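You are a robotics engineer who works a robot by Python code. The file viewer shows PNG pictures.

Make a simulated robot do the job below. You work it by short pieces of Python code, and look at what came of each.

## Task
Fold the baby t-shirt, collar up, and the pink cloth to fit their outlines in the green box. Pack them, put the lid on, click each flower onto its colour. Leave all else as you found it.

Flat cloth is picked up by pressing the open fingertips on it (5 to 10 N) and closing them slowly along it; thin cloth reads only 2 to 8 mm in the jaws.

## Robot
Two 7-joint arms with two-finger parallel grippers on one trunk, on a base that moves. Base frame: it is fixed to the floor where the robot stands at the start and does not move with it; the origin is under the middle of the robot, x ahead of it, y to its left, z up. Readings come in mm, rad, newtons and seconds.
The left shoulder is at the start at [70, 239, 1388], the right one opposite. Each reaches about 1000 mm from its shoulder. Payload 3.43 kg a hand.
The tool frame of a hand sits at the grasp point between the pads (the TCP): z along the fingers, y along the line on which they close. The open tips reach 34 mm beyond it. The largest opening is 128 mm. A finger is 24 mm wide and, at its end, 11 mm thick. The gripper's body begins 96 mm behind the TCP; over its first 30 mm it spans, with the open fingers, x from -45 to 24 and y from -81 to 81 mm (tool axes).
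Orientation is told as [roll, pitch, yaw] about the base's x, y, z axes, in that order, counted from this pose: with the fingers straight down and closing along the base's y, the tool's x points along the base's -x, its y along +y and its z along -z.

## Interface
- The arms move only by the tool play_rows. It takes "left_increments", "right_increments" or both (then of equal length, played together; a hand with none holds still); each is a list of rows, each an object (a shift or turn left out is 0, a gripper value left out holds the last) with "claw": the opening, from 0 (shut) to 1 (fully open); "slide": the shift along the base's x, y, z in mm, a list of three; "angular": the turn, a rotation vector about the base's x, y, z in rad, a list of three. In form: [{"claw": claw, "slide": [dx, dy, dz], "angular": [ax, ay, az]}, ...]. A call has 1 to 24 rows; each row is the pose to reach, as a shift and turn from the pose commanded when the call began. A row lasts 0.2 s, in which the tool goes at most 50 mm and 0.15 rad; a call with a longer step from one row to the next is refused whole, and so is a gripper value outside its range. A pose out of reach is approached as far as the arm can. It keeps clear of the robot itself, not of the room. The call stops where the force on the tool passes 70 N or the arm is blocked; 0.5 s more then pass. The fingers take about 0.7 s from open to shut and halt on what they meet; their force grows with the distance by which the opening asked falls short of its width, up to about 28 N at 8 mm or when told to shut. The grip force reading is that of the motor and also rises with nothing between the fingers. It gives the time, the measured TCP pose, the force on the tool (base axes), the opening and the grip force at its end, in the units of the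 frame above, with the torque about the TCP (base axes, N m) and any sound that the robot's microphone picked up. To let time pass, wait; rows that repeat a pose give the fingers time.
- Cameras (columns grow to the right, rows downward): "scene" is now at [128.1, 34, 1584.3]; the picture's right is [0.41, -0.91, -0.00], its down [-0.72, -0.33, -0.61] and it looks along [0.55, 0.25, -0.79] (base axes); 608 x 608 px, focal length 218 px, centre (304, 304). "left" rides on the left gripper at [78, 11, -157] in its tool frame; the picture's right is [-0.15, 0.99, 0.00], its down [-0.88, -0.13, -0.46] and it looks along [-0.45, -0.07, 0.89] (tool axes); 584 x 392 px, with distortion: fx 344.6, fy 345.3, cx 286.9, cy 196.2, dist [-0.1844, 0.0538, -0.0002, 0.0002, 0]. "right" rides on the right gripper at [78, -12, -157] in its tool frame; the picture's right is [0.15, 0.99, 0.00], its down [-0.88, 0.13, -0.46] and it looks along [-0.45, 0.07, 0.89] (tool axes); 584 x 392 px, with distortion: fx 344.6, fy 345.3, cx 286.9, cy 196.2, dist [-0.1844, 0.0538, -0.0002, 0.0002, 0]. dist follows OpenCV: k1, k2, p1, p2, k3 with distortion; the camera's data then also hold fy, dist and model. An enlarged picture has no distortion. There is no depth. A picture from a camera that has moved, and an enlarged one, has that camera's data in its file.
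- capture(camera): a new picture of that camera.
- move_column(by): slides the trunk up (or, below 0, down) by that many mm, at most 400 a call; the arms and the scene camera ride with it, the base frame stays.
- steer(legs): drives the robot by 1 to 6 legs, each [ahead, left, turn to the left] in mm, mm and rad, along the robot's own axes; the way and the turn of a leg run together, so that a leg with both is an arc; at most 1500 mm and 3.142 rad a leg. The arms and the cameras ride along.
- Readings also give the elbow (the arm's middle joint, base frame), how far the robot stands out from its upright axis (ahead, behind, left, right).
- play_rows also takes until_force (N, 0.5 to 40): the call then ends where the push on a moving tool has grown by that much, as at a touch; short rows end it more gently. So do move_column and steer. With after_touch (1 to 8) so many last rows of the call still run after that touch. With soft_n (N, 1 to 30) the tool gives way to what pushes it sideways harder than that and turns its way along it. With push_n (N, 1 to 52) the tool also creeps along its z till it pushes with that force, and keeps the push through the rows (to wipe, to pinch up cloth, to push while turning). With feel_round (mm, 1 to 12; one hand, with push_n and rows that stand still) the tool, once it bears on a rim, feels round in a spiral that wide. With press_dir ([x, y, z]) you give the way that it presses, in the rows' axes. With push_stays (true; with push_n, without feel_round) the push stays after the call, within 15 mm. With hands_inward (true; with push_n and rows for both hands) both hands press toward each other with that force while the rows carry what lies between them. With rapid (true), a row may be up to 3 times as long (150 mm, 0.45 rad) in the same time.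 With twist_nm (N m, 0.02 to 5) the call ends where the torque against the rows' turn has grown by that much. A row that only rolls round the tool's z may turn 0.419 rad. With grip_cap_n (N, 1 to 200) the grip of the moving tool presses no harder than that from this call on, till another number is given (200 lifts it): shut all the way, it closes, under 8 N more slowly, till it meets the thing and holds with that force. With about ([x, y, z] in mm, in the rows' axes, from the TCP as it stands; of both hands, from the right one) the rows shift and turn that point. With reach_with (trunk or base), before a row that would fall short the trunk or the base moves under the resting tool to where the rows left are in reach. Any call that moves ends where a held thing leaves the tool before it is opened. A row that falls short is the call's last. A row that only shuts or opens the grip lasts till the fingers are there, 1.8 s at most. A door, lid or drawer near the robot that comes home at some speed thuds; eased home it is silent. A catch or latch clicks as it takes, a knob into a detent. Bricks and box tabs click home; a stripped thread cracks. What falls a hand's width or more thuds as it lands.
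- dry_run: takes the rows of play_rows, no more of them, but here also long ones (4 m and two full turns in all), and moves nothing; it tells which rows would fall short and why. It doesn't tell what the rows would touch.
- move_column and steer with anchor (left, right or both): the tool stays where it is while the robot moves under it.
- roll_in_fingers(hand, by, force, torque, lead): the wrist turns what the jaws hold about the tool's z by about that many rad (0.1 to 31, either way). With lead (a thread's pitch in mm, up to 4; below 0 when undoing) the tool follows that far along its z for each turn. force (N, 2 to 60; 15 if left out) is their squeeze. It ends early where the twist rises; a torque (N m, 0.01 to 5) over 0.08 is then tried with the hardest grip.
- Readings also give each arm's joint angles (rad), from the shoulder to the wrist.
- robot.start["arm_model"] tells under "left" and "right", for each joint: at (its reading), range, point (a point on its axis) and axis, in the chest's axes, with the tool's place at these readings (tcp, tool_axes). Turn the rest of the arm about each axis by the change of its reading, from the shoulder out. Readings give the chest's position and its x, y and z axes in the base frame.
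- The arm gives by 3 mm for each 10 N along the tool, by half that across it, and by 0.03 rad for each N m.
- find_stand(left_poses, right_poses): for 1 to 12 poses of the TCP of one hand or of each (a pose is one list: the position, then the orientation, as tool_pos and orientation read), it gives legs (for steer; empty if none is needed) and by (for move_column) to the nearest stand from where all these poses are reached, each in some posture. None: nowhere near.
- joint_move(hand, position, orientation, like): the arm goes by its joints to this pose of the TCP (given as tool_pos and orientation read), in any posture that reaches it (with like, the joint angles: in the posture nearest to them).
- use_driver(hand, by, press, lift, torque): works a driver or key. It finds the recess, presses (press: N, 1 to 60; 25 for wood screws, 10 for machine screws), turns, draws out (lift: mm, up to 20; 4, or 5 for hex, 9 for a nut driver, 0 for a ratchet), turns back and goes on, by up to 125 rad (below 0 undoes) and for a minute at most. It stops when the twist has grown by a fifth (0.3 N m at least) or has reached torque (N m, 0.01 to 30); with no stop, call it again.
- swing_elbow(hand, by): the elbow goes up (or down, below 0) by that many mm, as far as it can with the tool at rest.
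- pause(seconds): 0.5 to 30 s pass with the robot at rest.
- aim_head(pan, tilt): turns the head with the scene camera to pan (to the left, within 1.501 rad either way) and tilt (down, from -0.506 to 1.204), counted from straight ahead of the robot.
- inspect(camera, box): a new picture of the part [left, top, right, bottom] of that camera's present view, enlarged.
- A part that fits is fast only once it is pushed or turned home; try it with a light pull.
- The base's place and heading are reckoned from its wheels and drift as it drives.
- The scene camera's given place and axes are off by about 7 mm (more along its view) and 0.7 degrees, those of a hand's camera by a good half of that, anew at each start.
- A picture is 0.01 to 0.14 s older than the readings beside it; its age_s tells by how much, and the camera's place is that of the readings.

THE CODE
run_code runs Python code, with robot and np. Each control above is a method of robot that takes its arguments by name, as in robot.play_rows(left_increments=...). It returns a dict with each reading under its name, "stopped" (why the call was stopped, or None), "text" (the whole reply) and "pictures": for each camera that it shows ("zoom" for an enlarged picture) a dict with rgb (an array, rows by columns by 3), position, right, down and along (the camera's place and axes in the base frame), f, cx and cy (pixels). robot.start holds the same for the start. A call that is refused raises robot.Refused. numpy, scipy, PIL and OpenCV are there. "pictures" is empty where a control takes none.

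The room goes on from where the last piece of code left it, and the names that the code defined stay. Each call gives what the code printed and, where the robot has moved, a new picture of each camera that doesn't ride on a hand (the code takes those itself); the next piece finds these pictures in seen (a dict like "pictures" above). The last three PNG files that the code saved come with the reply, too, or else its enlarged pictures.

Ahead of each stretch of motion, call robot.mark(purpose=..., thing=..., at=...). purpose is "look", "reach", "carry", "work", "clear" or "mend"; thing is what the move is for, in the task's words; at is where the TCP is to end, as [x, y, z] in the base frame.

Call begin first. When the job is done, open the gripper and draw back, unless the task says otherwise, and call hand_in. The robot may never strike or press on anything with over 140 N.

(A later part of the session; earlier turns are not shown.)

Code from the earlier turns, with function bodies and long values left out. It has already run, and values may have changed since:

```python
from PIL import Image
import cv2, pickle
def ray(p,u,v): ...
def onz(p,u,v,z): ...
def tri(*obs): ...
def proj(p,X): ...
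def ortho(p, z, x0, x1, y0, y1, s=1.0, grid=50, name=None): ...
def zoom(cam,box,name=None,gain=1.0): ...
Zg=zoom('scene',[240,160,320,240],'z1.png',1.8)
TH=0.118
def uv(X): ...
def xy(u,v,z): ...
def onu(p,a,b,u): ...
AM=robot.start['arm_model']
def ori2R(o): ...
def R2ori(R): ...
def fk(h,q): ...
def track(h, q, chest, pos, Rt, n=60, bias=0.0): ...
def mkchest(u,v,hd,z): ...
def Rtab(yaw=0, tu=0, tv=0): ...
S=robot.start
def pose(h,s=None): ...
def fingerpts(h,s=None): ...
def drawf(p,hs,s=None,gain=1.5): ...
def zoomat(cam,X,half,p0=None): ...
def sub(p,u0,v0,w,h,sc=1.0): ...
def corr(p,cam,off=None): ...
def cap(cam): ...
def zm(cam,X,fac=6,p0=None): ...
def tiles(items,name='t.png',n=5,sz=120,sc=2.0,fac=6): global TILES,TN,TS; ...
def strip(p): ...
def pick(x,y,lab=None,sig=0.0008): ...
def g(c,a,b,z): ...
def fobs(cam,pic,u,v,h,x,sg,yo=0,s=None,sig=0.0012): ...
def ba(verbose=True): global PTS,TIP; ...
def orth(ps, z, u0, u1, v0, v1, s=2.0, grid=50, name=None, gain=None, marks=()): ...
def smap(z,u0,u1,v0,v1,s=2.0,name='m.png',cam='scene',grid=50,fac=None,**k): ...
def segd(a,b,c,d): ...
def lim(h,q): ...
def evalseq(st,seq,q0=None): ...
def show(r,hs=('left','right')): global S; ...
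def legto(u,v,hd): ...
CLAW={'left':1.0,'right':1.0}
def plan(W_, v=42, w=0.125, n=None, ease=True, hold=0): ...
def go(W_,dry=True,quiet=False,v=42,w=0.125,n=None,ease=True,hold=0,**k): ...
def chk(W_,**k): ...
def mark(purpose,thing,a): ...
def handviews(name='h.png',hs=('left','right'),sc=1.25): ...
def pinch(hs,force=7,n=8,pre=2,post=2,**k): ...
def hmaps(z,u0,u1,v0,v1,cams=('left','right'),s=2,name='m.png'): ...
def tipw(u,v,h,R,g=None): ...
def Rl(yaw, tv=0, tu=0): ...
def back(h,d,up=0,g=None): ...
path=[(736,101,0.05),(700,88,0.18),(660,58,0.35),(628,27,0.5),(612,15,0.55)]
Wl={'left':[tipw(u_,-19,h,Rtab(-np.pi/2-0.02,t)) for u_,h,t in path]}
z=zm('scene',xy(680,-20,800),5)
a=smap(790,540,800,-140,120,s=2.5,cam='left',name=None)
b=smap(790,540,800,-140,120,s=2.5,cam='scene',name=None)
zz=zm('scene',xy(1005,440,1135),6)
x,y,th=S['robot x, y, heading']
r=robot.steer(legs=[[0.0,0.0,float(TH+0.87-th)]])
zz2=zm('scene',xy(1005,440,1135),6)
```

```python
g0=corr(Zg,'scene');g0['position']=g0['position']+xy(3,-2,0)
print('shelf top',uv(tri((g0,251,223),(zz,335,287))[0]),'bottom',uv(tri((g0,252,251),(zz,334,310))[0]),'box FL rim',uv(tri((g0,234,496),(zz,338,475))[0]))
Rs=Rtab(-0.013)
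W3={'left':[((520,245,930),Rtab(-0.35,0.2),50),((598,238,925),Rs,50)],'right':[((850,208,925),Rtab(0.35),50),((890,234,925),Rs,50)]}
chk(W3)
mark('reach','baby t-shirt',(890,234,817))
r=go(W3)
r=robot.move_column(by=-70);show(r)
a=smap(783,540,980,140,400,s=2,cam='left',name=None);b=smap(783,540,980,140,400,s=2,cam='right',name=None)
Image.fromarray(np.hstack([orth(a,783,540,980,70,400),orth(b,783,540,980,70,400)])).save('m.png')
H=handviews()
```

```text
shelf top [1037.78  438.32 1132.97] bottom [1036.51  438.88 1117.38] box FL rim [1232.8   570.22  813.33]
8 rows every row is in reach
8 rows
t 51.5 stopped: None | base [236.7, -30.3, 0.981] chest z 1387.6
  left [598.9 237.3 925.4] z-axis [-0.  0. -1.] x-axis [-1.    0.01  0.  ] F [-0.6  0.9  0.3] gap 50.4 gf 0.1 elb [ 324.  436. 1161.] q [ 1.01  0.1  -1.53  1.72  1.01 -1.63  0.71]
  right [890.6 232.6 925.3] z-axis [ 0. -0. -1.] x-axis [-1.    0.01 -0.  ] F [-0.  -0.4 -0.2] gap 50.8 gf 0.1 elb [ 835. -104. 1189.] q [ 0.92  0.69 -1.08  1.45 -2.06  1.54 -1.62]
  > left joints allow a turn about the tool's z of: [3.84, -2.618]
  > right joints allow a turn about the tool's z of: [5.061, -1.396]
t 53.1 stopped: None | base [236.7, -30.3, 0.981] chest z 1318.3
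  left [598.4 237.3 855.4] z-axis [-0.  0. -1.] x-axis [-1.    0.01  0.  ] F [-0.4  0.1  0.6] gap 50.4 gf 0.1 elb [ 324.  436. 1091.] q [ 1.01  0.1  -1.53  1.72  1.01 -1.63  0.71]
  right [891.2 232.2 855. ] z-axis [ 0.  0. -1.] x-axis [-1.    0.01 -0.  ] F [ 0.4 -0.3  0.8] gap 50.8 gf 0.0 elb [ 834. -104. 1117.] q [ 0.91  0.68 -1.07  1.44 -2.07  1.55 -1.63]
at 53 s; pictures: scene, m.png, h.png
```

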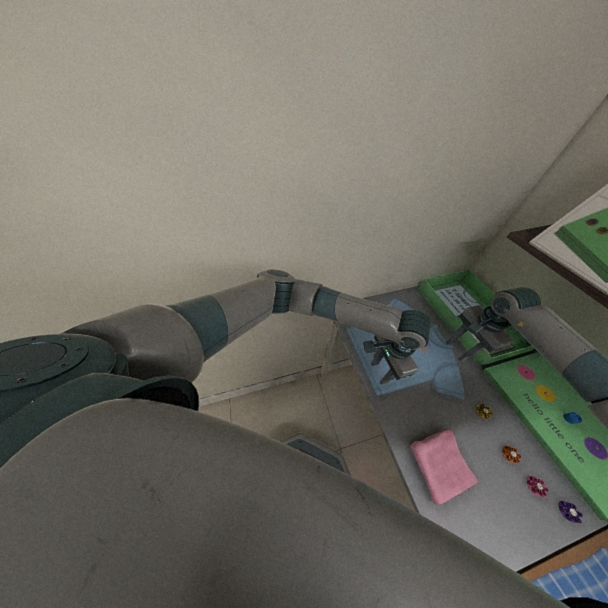

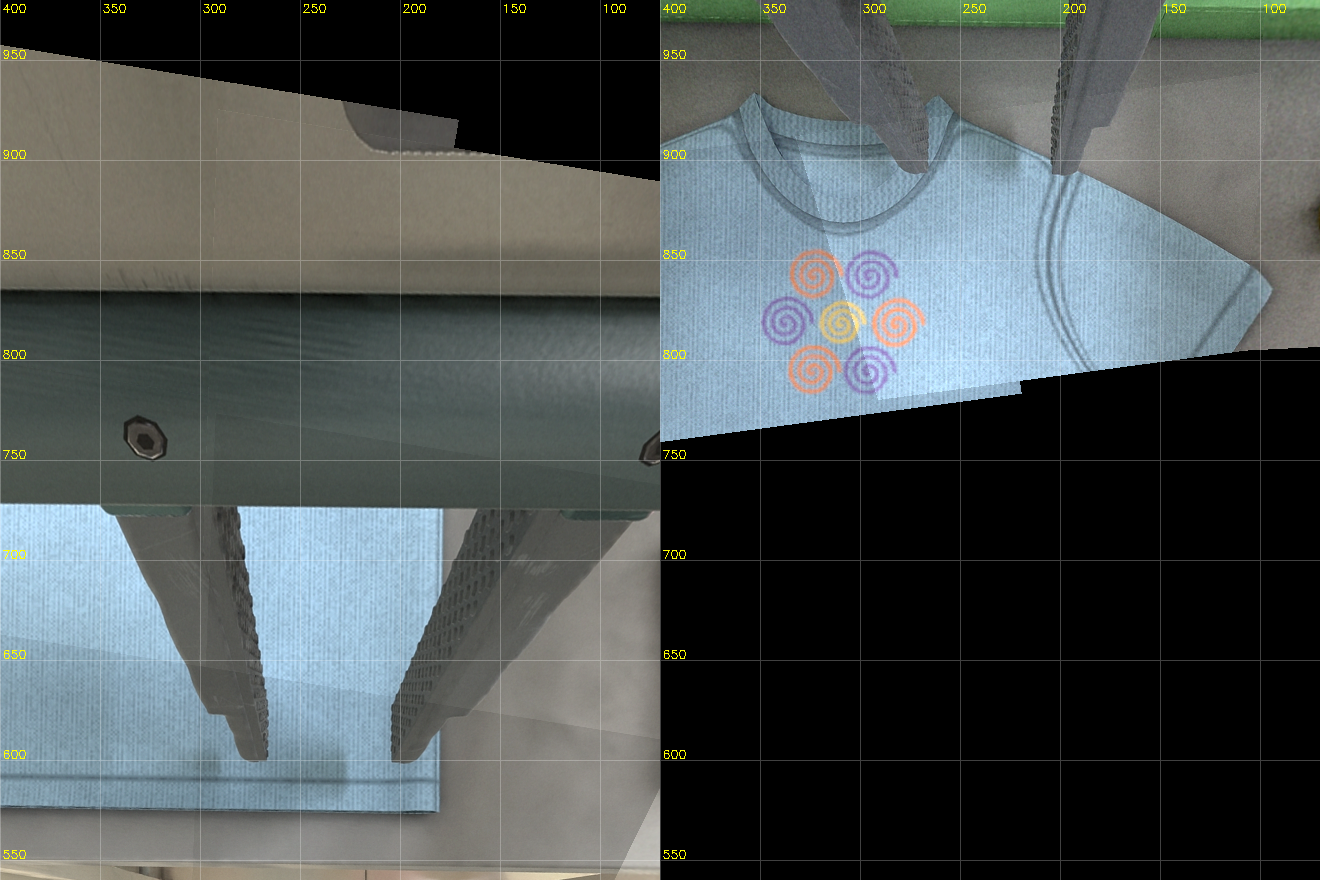

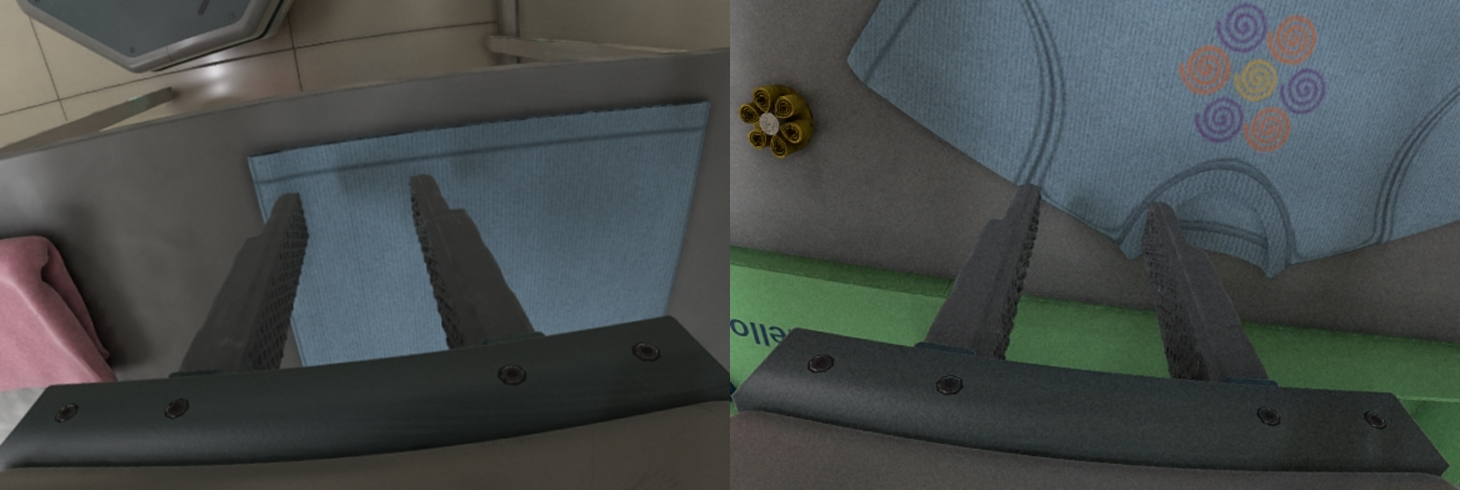

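```python
Rs=Rtab(-0.018)
mark('reach','baby t-shirt',(889,232.5,818))
r=go({'left':[((594,238.5,824),Rs,None)],'right':[((889,232.5,824),Rs,None)]},v=16,dry=False,quiet=True)
r=go({'left':[((594,238.5,813),Rs,None)],'right':[((889,232.5,813),Rs,None)]},v=5,until_force=4,dry=False)
mark('work','baby t-shirt',(889,232.5,817))
r=pinch(('left','right'),n=5,pre=1,post=1)
H=handviews()
M=smap(783,520,1020,40,560,s=1.6)
```

```text
t 54.3 stopped: None | base [236.7, -30.3, 0.981] chest z 1318.3
  > left joints allow a turn about the tool's z of: [3.84, -2.793]
  > right joints allow a turn about the tool's z of: [5.061, -1.396]
4 rows
t 56.0 stopped: stopped in row 4 (right hand): the force on the tool changed by as much as was asked; the commanded pose now lies on the row's line, as far along as the tool got | base [236.7, -30.3, 0.981] chest z 1318.2
  left [594.  238.8 816.2] z-axis [ 0. -0. -1.] x-axis [-1.    0.02 -0.  ] F [-0.6 -0.4  1.6] gap 50.4 gf 0.1 elb [ 313.  429. 1073.] q [ 0.96  0.11 -1.56  1.67  0.96 -1.57  0.67]
  right [889.1 233.1 816.6] z-axis [-0.    0.01 -1.  ] x-axis [-1.    0.01  0.  ] F [0.8 0.2 2.7] gap 50.8 gf 0.1 elb [ 825. -100. 1102.] q [ 0.88  0.66 -1.09  1.38 -2.09  1.47 -1.66]
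  > left joints allow a turn about the tool's z of: [3.84, -2.967]
  > right joints allow a turn about the tool's z of: [5.061, -1.396]
  > stopped in row 4 (right hand): the force on the tool changed by as much as was asked; the commanded pose now lies on the row's line, as far along as the tool got
t 58.4 stopped: None | base [236.7, -30.3, 0.979] chest z 1318.3
  left [593.7 239.3 815.6] z-axis [ 0.   -0.01 -1.  ] x-axis [-1.    0.02 -0.  ] F [0.9 1.  6.4] gap 4.5 gf 18.8 elb [ 311.  429. 1072.] q [ 0.96  0.12 -1.55  1.66  0.96 -1.56  0.66]
  right [888.4 234.2 816.3] z-axis [-0.  0. -1.] x-axis [-1.    0.01  0.  ] F [-1.5 -0.3  7.9] gap 3.8 gf 28.6 elb [ 824.  -98. 1102.] q [ 0.88  0.65 -1.09  1.37 -2.09  1.47 -1.66]
  > left joints allow a turn about the tool's z of: [3.84, -2.967]
  > right joints allow a turn about the tool's z of: [5.061, -1.396]
at 58 s; pictures: scene, h.png, m.png
```

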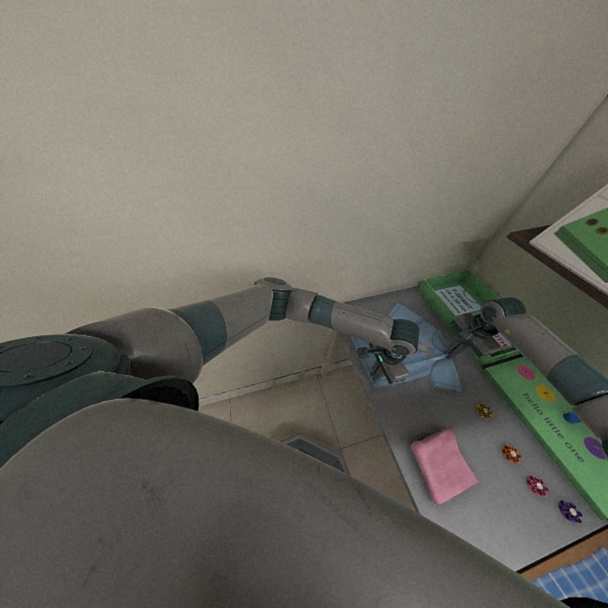

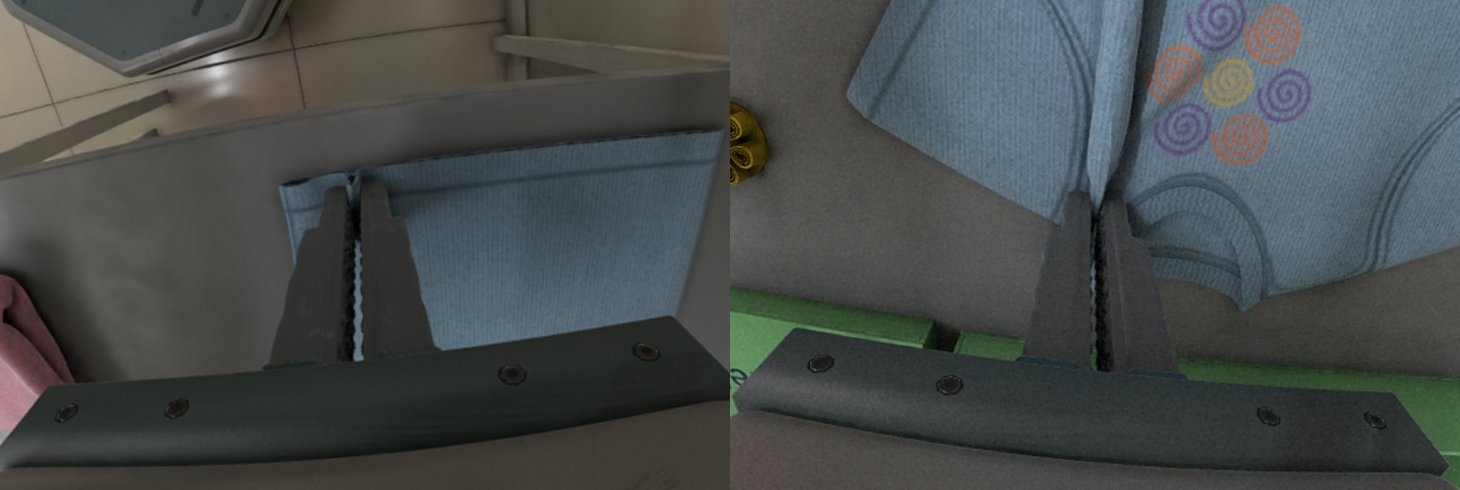

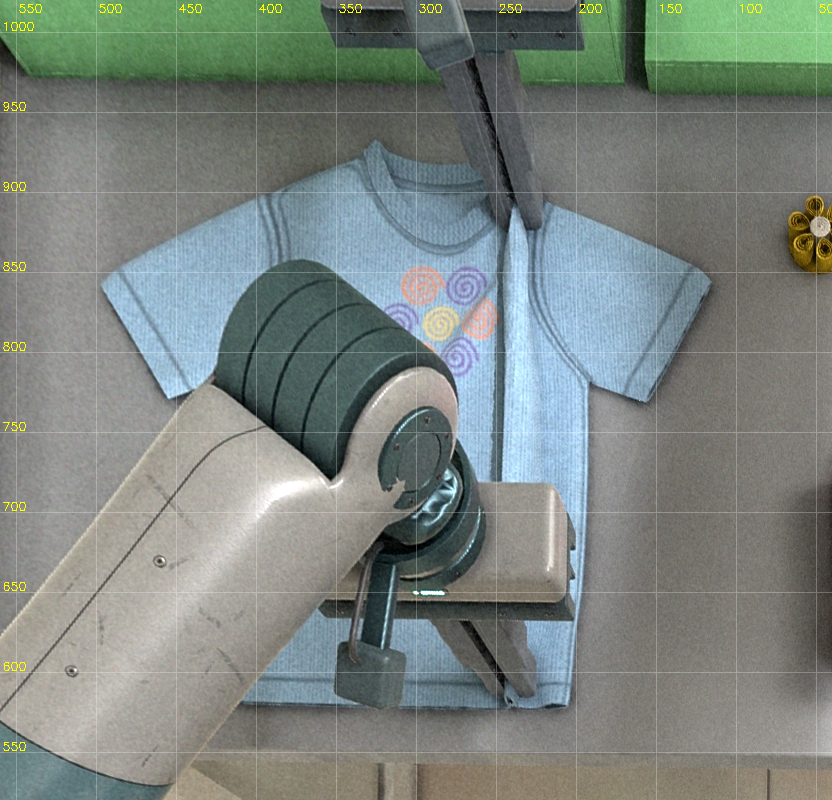

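```python
R0s=Rtab(0)
path=[(244,40,0),(270,95,0.0),(296,132,0.05)]
Wl={'left':[tipw(593,v_+d,h,Rl(0,t)) for (v_,h,t),d in zip(path,(2,1,0))],'right':[tipw(890,v_-d,h,Rl(0,t)) for (v_,h,t),d in zip(path,(2,1,0))]}
chk(Wl,v=22)
mark('work','baby t-shirt',Wl['right'][-1][0])
r=go(Wl,v=22)
H=handviews()
z=zm('scene',xy(745,290,850),3.5);Image.fromarray(np.clip(z['rgb']*1.4,0,255).astype(np.uint8)).resize((912,912)).save('z.png')
```

```text
8 rows every row is in reach
8 rows
t 60.5 stopped: None | base [236.7, -30.3, 0.981] chest z 1318.3
  left [593.3 294.5 943.5] z-axis [-0.    0.05 -1.  ] x-axis [-1.  0.  0.] F [-0.5  0.2 -0.6] gap 4.5 gf 19.1 elb [ 316.  474. 1140.] q [ 1.13  0.17 -1.42  1.81  1.12 -1.77  0.7 ]
  right [890.6 293.  943.3] z-axis [-0.    0.04 -1.  ] x-axis [-1.  0.  0.] F [-0.5 -0.9 -0.4] gap 3.8 gf 27.8 elb [ 842.  -55. 1156.] q [ 1.07  0.61 -1.06  1.41 -2.    1.64 -1.61]
  > left joints allow a turn about the tool's z of: [3.84, -2.443]
  > right joints allow a turn about the tool's z of: [4.887, -1.396]
at 61 s; pictures: scene, h.png, z.png
```

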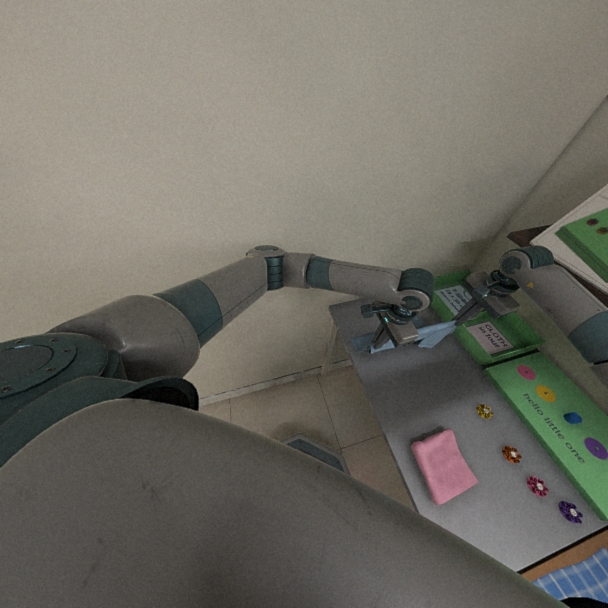

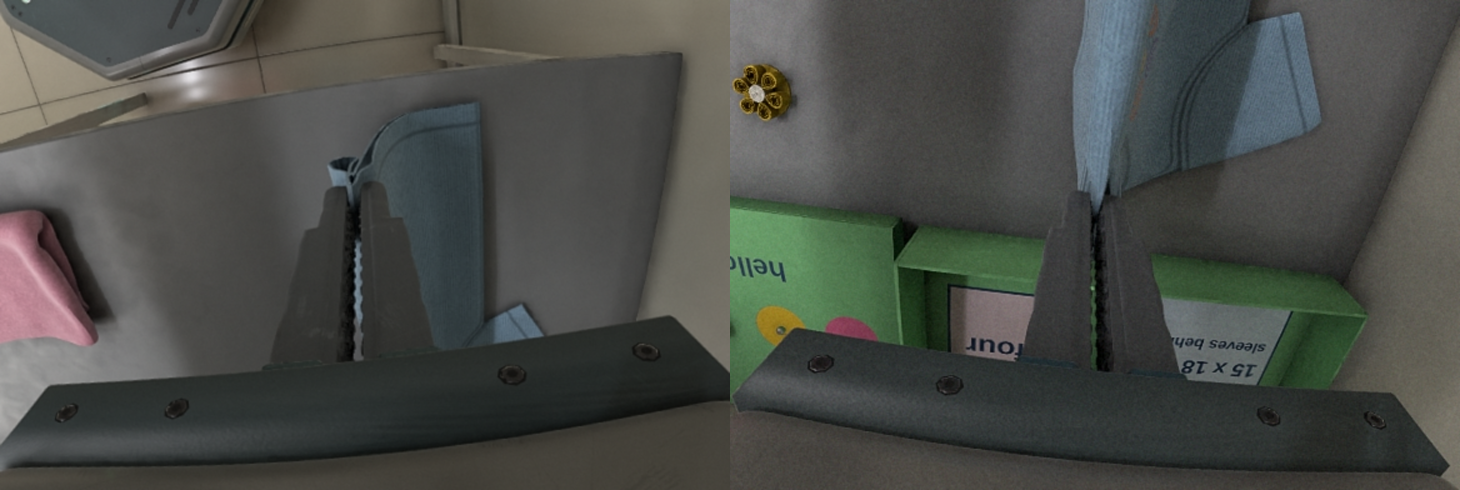

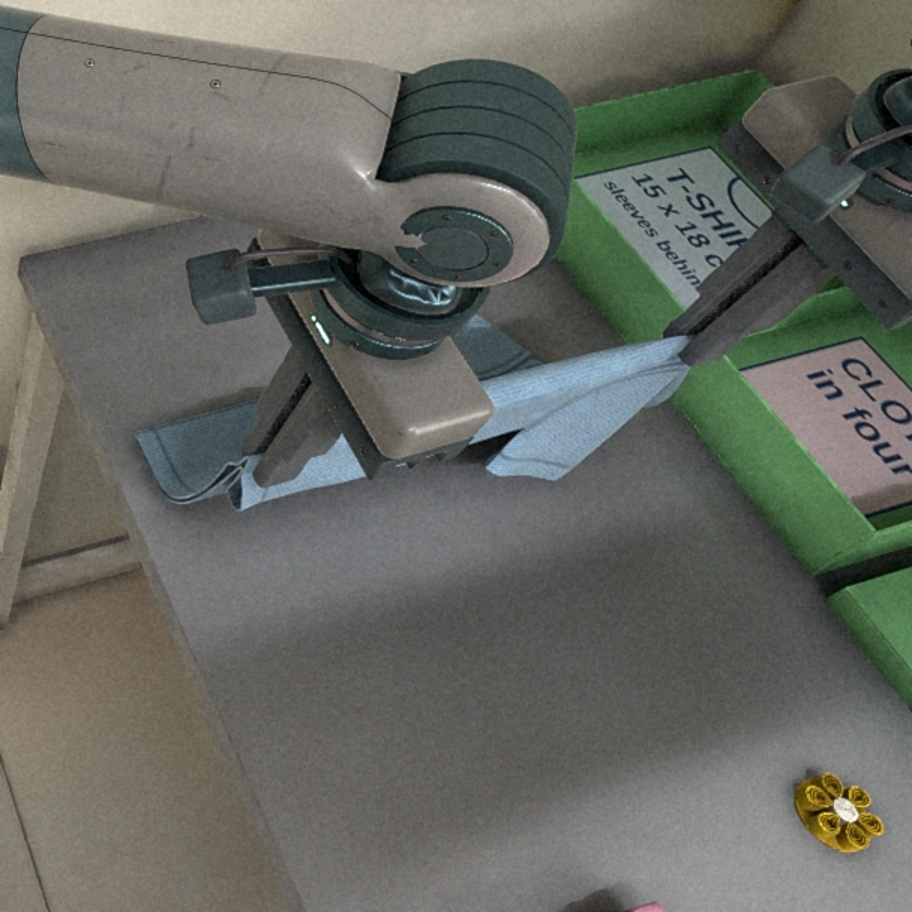

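```python
def sv(ps,name='z.png',sc=1.0):
    ims=[]
    for p in ps:
        im=p['rgb'].astype(float);im=np.clip(im*min(3,245/np.percentile(im,99.5)),0,255).astype(np.uint8)
        k=608*sc/im.shape[0];ims.append(cv2.resize(im,(int(im.shape[1]*k),int(608*sc)),interpolation=cv2.INTER_CUBIC))
    Image.fromarray(np.hstack(ims)).save(name)
sv([zm('left',xy(580,295,890),4),zm('scene',xy(585,295,880),12)],'z.png')
sv([zm('scene',xy(840,290,860),8)],'z2.png',1.3)
```

```text
at 61 s; pictures: z.png, z2.png
```

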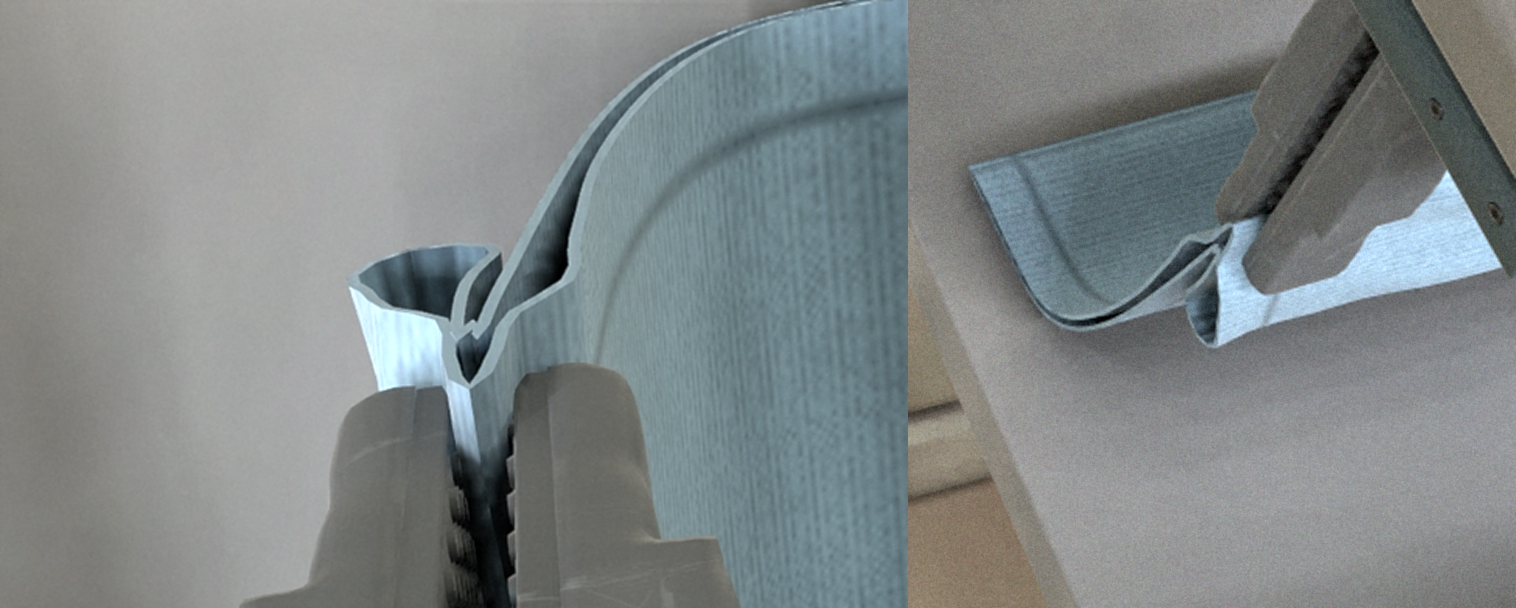

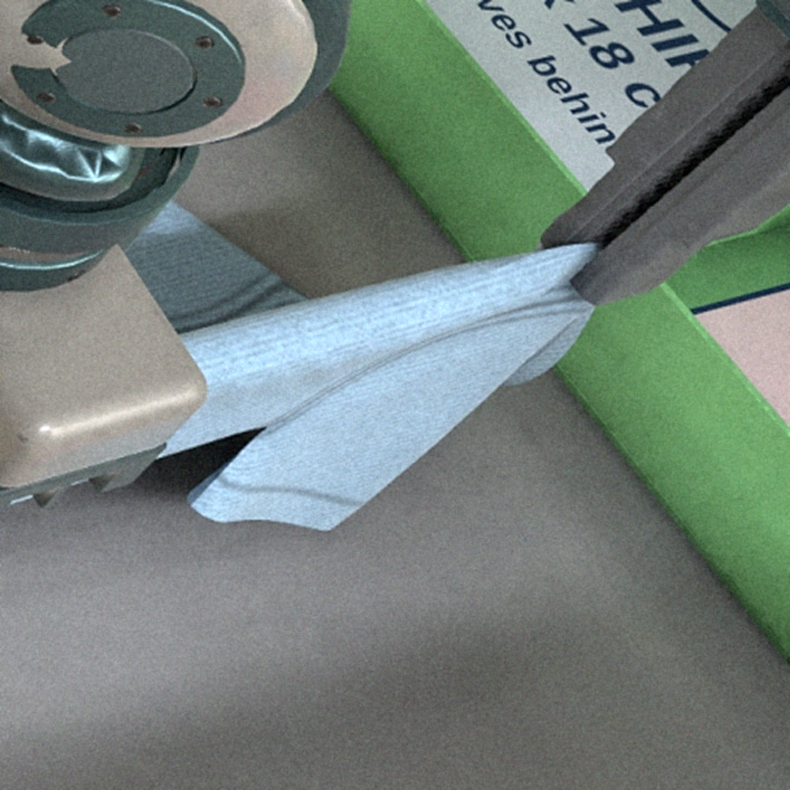

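```python
path=[(283,117,0.12),(245,95,0.28),(213,63,0.42),(190,37,0.52),(166,22,0.56),(150,13,0.56)]
Wl={'left':[tipw(592,v_,h,Rl(0,t)) for v_,h,t in path],'right':[tipw(891,v_,h,Rl(0,t)) for v_,h,t in path]}
chk(Wl,v=18,w=0.08)
mark('work','baby t-shirt',Wl['right'][-1][0])
r=go(Wl,v=18,w=0.08)
H=handviews()
sv([zm('left',xy(580,175,790),3),zm('scene',xy(745,240,790),4)],'z.png')
```

```text
13 rows every row is in reach
13 rows
t 64.1 stopped: None | base [236.7, -30.3, 0.981] chest z 1318.1
  left [591.4 131.6 821.2] z-axis [ 0.    0.53 -0.85] x-axis [-1. -0. -0.] F [ 2.2  0.5 -2.4] gap 4.5 gf 18.6 elb [ 443.  298. 1113.] q [ 1.06 -0.34 -2.    1.56  0.87 -1.87  1.2 ]
  right [890.5 132.  821.2] z-axis [ 0.    0.53 -0.85] x-axis [-1. -0. -0.] F [-1.3 -1.1  0.4] gap 3.8 gf 28.3 elb [ 811. -309. 1123.] q [ 0.44  1.07 -0.87  1.75 -1.99  0.76 -1.77]
  > left joints allow a turn about the tool's z of: [0.698, -1.92]
  > right joints allow a turn about the tool's z of: [5.585, -1.222]
at 65 s; pictures: scene, h.png, z.png
```

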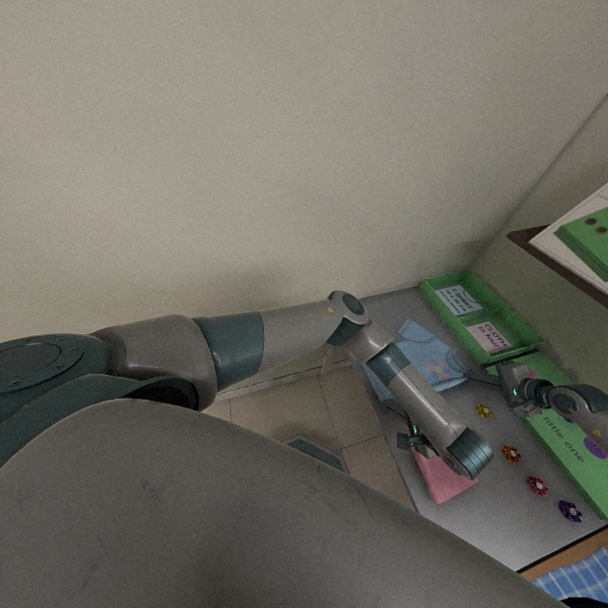

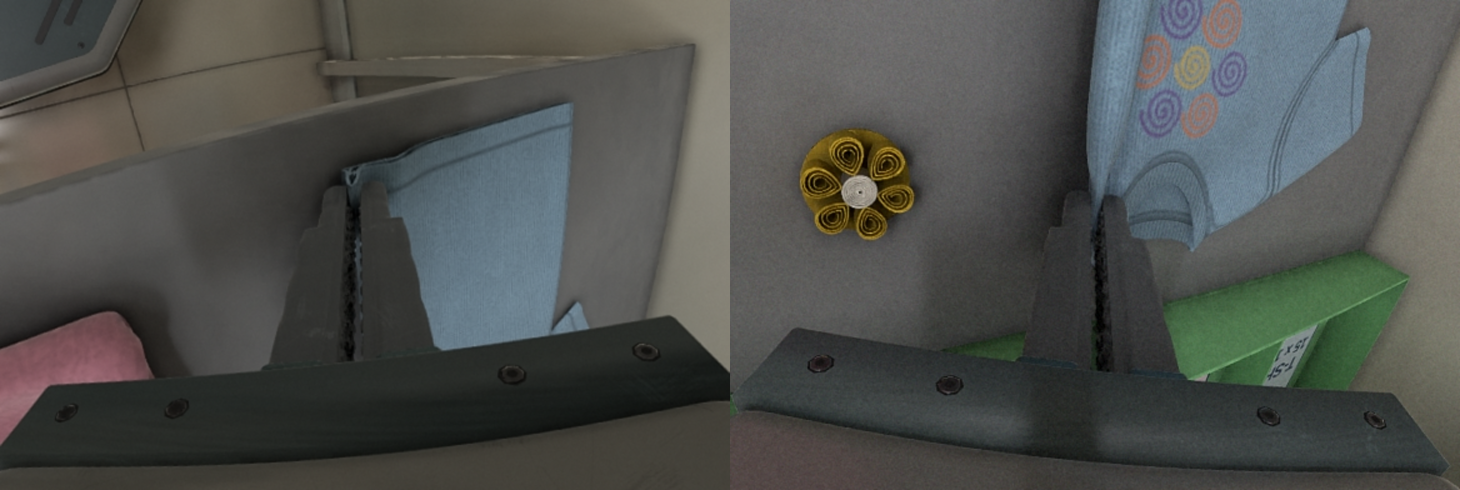

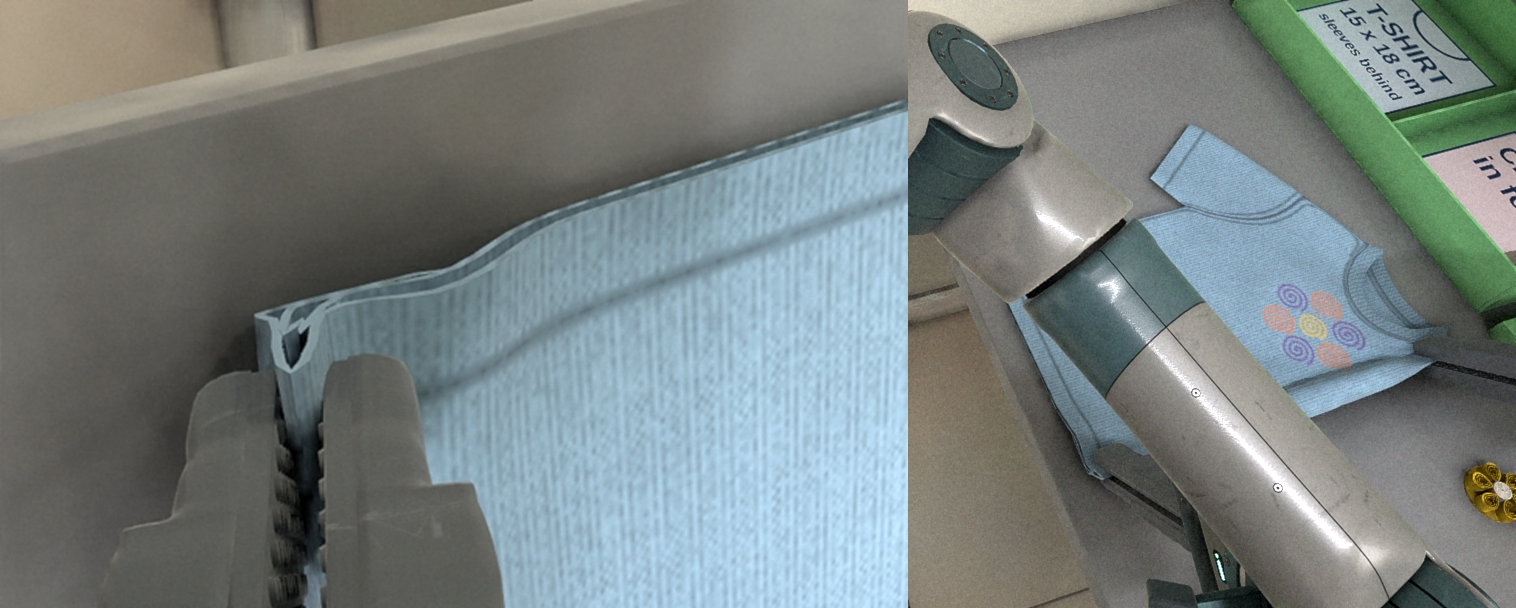

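```python
mark('clear','baby t-shirt',back('right',35)[0])
r=go({h:[back(h,0,1.5,18),back(h,2,2,20),back(h,34,5,24)] for h in ('left','right')},v=14,n=6,ease=False)
W4={'left':[((593,160,880),Rl(0,0.3),36),((594,275,865),R0s,50)],'right':[((890,160,880),Rl(0,0.3),36),((889,275,865),R0s,50)]}
mark('reach','baby t-shirt',(889,275,865))
r=go(W4)
a=smap(785,540,980,80,460,s=2,cam='left',name=None);b=smap(785,540,980,80,460,s=2,cam='right',name=None)
Image.fromarray(np.hstack([orth(a,785,540,980,80,460),orth(b,785,540,980,80,460)])).save('m.png')
M=smap(785,540,980,80,460,s=2,name='m2.png')
sv([zm('left',xy(578,160,790),3.5)],'z.png')
```

```text
6 rows
t 66.5 stopped: None | base [236.7, -30.3, 0.981] chest z 1318.2
  left [591.6 113.4 855.1] z-axis [-0.    0.53 -0.85] x-axis [-1. -0.  0.] F [ 1.1  0.8 -2.2] gap 24.5 gf 0.2 elb [ 454.  291. 1127.] q [ 1.09 -0.37 -1.96  1.61  0.92 -1.93  1.23]
  right [890.7 113.9 855. ] z-axis [ 0.    0.53 -0.85] x-axis [-1. -0. -0.] F [-0.2 -0.7  0.3] gap 24.1 gf 0.1 elb [ 816. -329. 1150.] q [ 0.44  1.15 -0.85  1.83 -1.95  0.78 -1.75]
  > left joints allow a turn about the tool's z of: [0.175, -1.745]
  > right joints allow a turn about the tool's z of: [5.585, -1.222]
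6 rows
t 69.2 stopped: None | base [236.7, -30.2, 0.981] chest z 1317.6
  left [593.7 275.5 864.8] z-axis [ 0.    0.01 -1.  ] x-axis [-1. -0. -0.] F [-0.3  0.   0.3] gap 50.4 gf 0.0 elb [ 321.  474. 1144.] q [ 1.16  0.16 -1.66  1.73  1.13 -1.49  0.74]
  right [888.7 275.4 865.3] z-axis [ 0.  0. -1.] x-axis [-1. -0. -0.] F [ 0.2 -0.7  0.4] gap 51.1 gf 0.1 elb [ 827.  -61. 1120.] q [ 0.97  0.59 -1.07  1.34 -2.08  1.57 -1.66]
  > left joints allow a turn about the tool's z of: [3.84, -2.618]
  > right joints allow a turn about the tool's z of: [5.061, -1.396]
at 69 s; pictures: scene, m.png, m2.png, z.png
```

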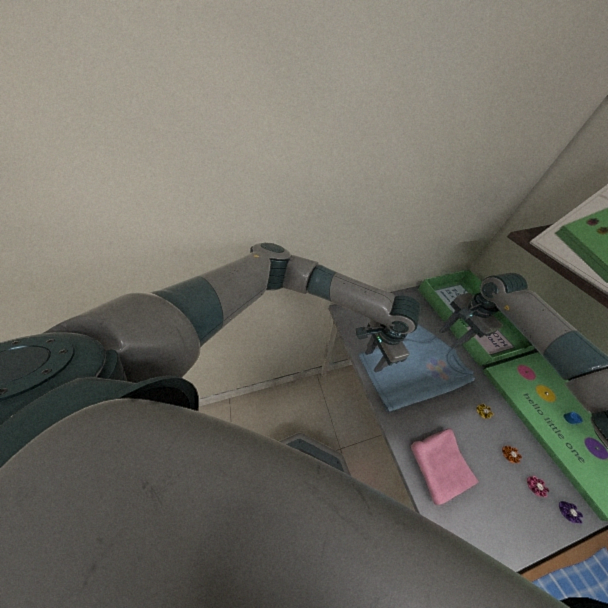

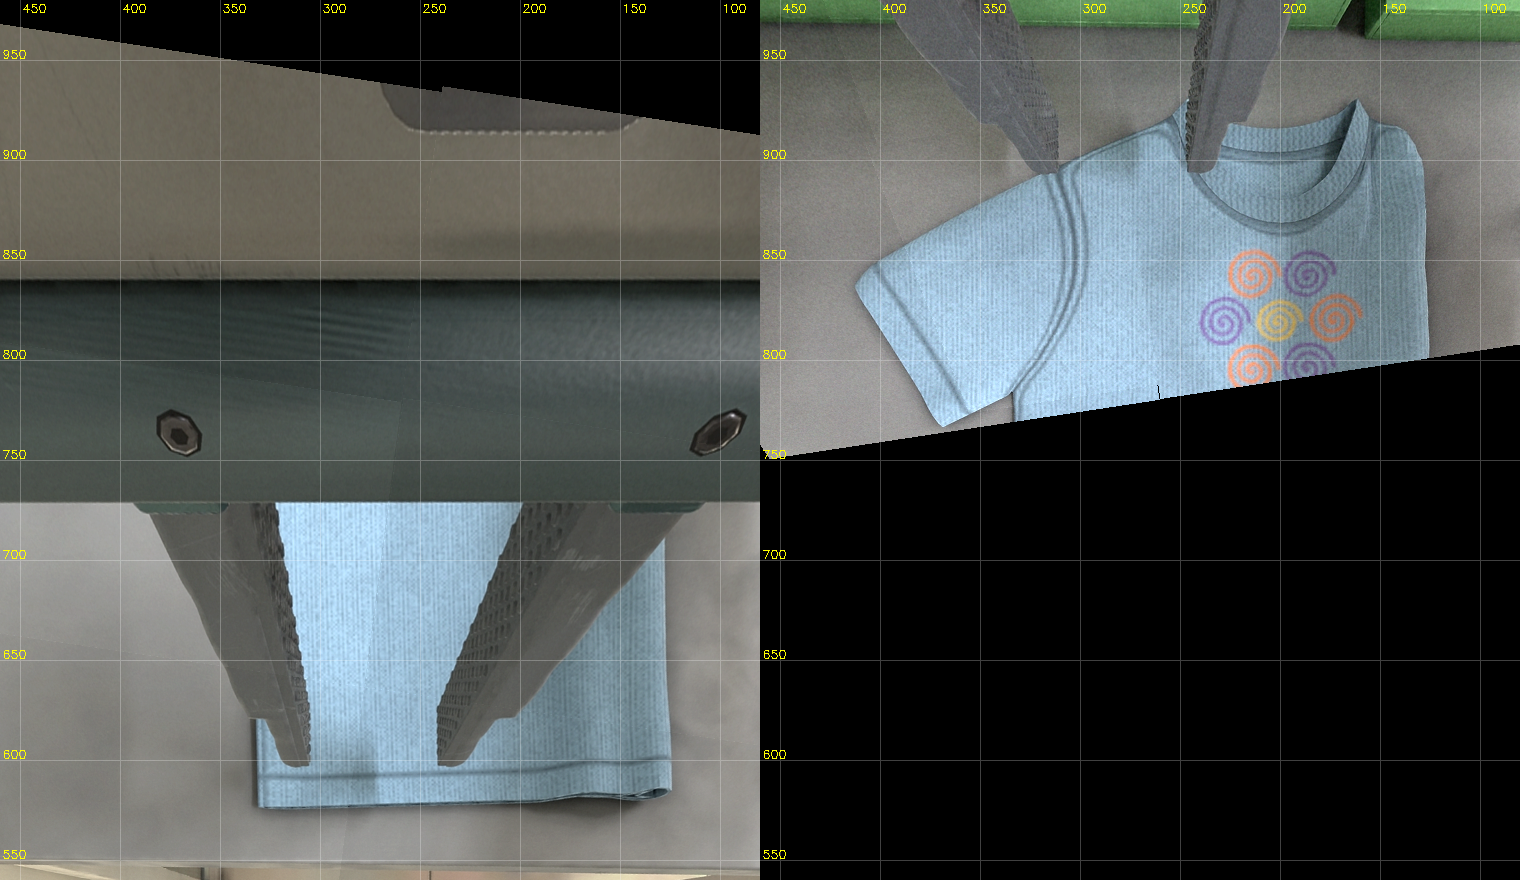

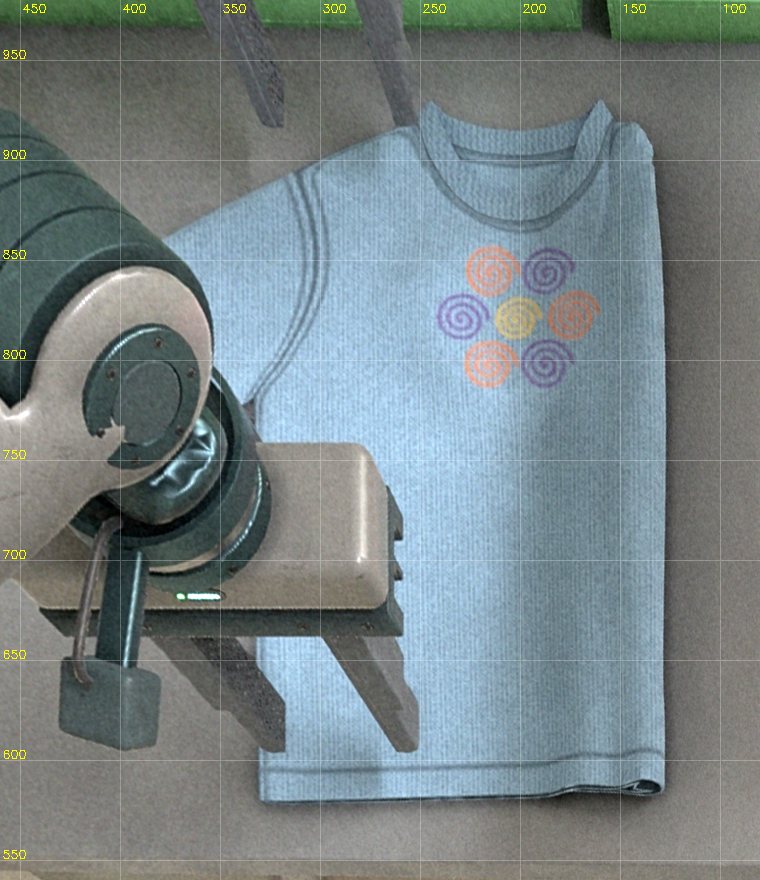

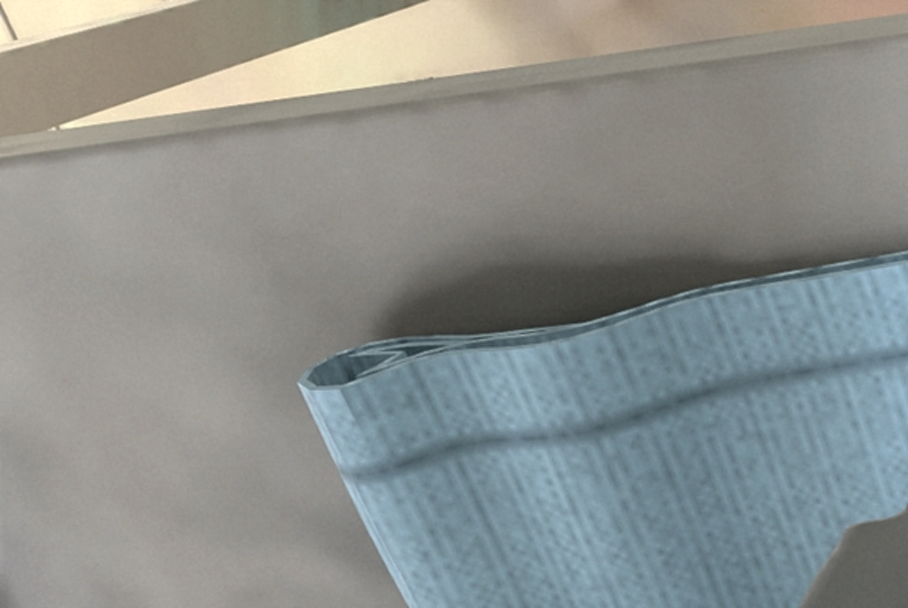

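```python
mark('reach','baby t-shirt',(889,275,865))
r=robot.steer(legs=[[0.0,0.0,0.13]],anchor='both');show(r)
a=smap(785,540,980,80,460,s=2,cam='left',name=None);b=smap(785,540,980,80,460,s=2,cam='right',name=None)
Image.fromarray(np.hstack([orth(a,785,540,980,80,460),orth(b,785,540,980,80,460)])).save('m.png')
def elbmax(wr):
    c=np.array(S['chest position']);Rc=np.array(S['chest axes']).T
    sh=uv(c+Rc@np.array(AM['left']['point'][1]));d=np.array(wr)-sh;L=np.linalg.norm(d)
    x=(L*L+429**2-338**2)/(2*L);rr=np.sqrt(max(0,429**2-x*x))
    return round(sh[1]+d[1]*x/L+rr*np.sqrt(1-(d[1]/L)**2)),round(L)
print(elbmax([593,275,1100]),elbmax([593,383,1030]),elbmax([593,395,1065]))
```

```text
t 71.0 stopped: None | base [237.8, -27.0, 1.109] chest z 1317.7
  left [594.7 275.  864.7] z-axis [ 0.  0. -1.] x-axis [-1. -0. -0.] F [-0.9 -0.5 -0.3] gap 50.4 gf 0.0 elb [ 304.  447. 1142.] q [ 1.16  0.02 -1.66  1.61  1.14 -1.49  0.64]
  right [889.7 273.9 865.3] z-axis [ 0.  0. -1.] x-axis [-1.  0. -0.] F [-0.1  0.   0.1] gap 51.1 gf 0.0 elb [ 850.  -65. 1128.] q [ 0.89  0.78 -1.03  1.47 -2.04  1.54 -1.59]
(457, 582) (467, 646) (479, 636)
at 71 s; pictures: scene, m.png
```

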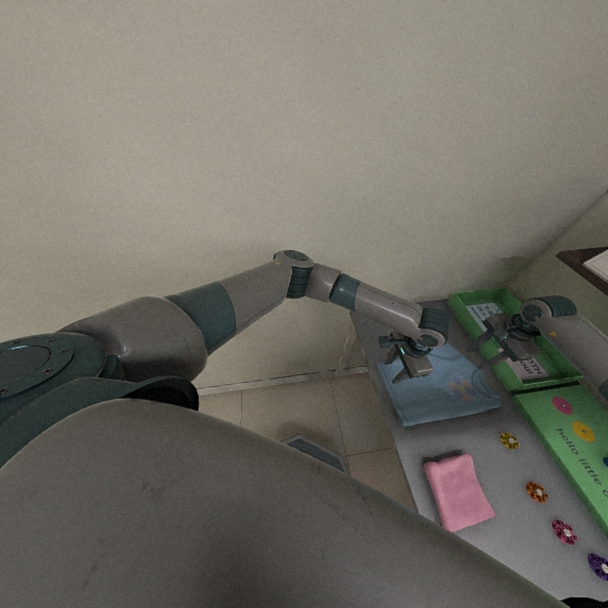

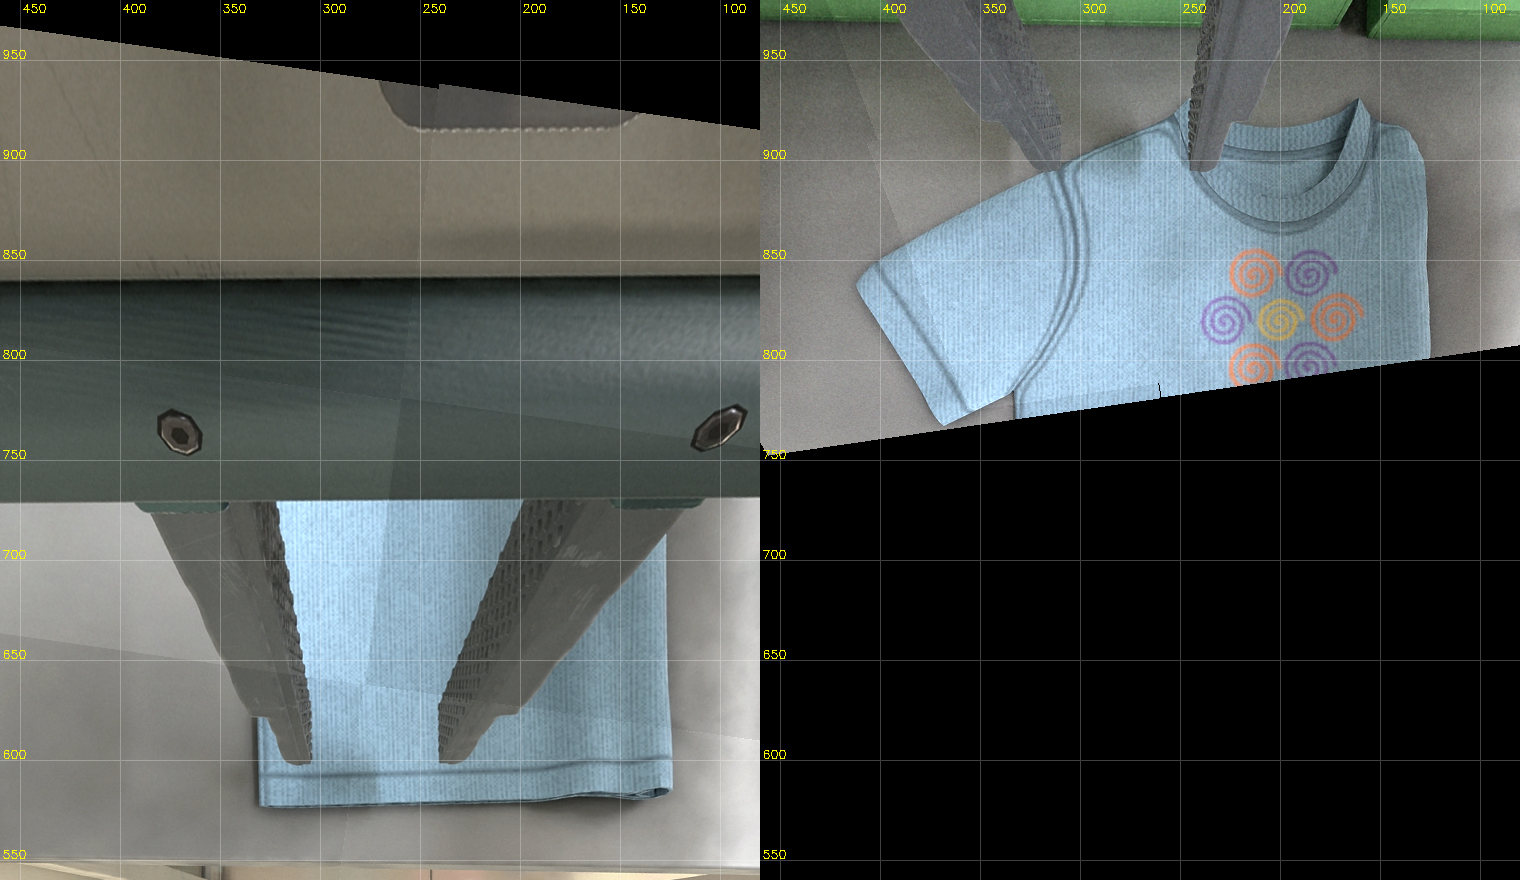

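```python
Rs=Rtab(0.005)
mark('reach','baby t-shirt',(889,275,818))
r=go({'left':[((595,273,823),Rs,None)],'right':[((889,275,823),Rs,None)]},v=18,dry=False,quiet=True)
r=go({'left':[((595,273,813),Rs,None)],'right':[((889,275,813),Rs,None)]},v=5,until_force=4,dry=False)
def pinch2(hs,d,force=7,n=8,pre=1,post=2):
    rows={}
    for h in hs:
        c=CLAW[h];D=xy(*d)
        rows[h+'_increments']=[{'claw':c}]*pre+[{'claw':float(c*(1-(i+1)/n)),'slide':(D*min(1,(i+1)/(n*0.92))).tolist()} for i in range(n)]+[{'claw':0.0,'slide':D.tolist()}]*post
        CLAW[h]=0.0
    r=robot.play_rows(**rows,push_n=force);show(r,hs);return r
mark('work','baby t-shirt',(889,252,817))
r=pinch2(('left','right'),(0,-23,0))
H=handviews()
M=smap(785,540,980,80,460,s=2,name='m2.png')
sv([zm('left',xy(578,260,790),3.5)],'z.png')
```

```text
t 72.7 stopped: None | base [237.8, -27.1, 1.109] chest z 1317.6
  > left joints allow a turn about the tool's z of: [3.665, -2.967]
  > right joints allow a turn about the tool's z of: [5.061, -1.396]
3 rows
t 74.1 stopped: stopped in row 3 (right hand): the force on the tool changed by as much as was asked; the commanded pose now lies on the row's line, as far along as the tool got | base [237.8, -27.1, 1.109] chest z 1317.6
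  left [595.3 273.1 816.2] z-axis [ 0.  0. -1.] x-axis [-1. -0. -0.] F [-0.4  0.   2.1] gap 50.4 gf 0.1 elb [ 301.  433. 1115.] q [ 1.09  0.01 -1.7   1.53  1.08 -1.43  0.6 ]
  right [888.3 275.9 816.6] z-axis [ 0. -0. -1.] x-axis [-1.   -0.01 -0.  ] F [-0.  -0.9  2.8] gap 50.0 gf 0.0 elb [ 838.  -57. 1109.] q [ 0.85  0.74 -1.06  1.38 -2.07  1.46 -1.63]
  > left joints allow a turn about the tool's z of: [3.665, -2.967]
  > right joints allow a turn about the tool's z of: [5.061, -1.396]
  > stopped in row 3 (right hand): the force on the tool changed by as much as was asked; the commanded pose now lies on the row's line, as far along as the tool got
t 76.5 stopped: None | base [237.8, -27.1, 1.109] chest z 1317.7
  left [595.2 252.  815.7] z-axis [ 0.  0. -1.] x-axis [-1. -0. -0.] F [-0.6  2.   6.3] gap 7.0 gf 3.2 elb [ 307.  424. 1110.] q [ 1.07 -0.02 -1.71  1.54  1.07 -1.45  0.64]
  right [888.2 253.8 816.3] z-axis [ 0.    0.01 -1.  ] x-axis [-1.   -0.01 -0.  ] F [0.3 2.3 6.7] gap 6.6 gf 2.9 elb [ 843.  -81. 1111.] q [ 0.82  0.79 -1.05  1.44 -2.06  1.44 -1.61]
  > left joints allow a turn about the tool's z of: [3.665, -2.793]
  > right joints allow a turn about the tool's z of: [5.061, -1.396]
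at 77 s; pictures: scene, h.png, m2.png, z.png
```

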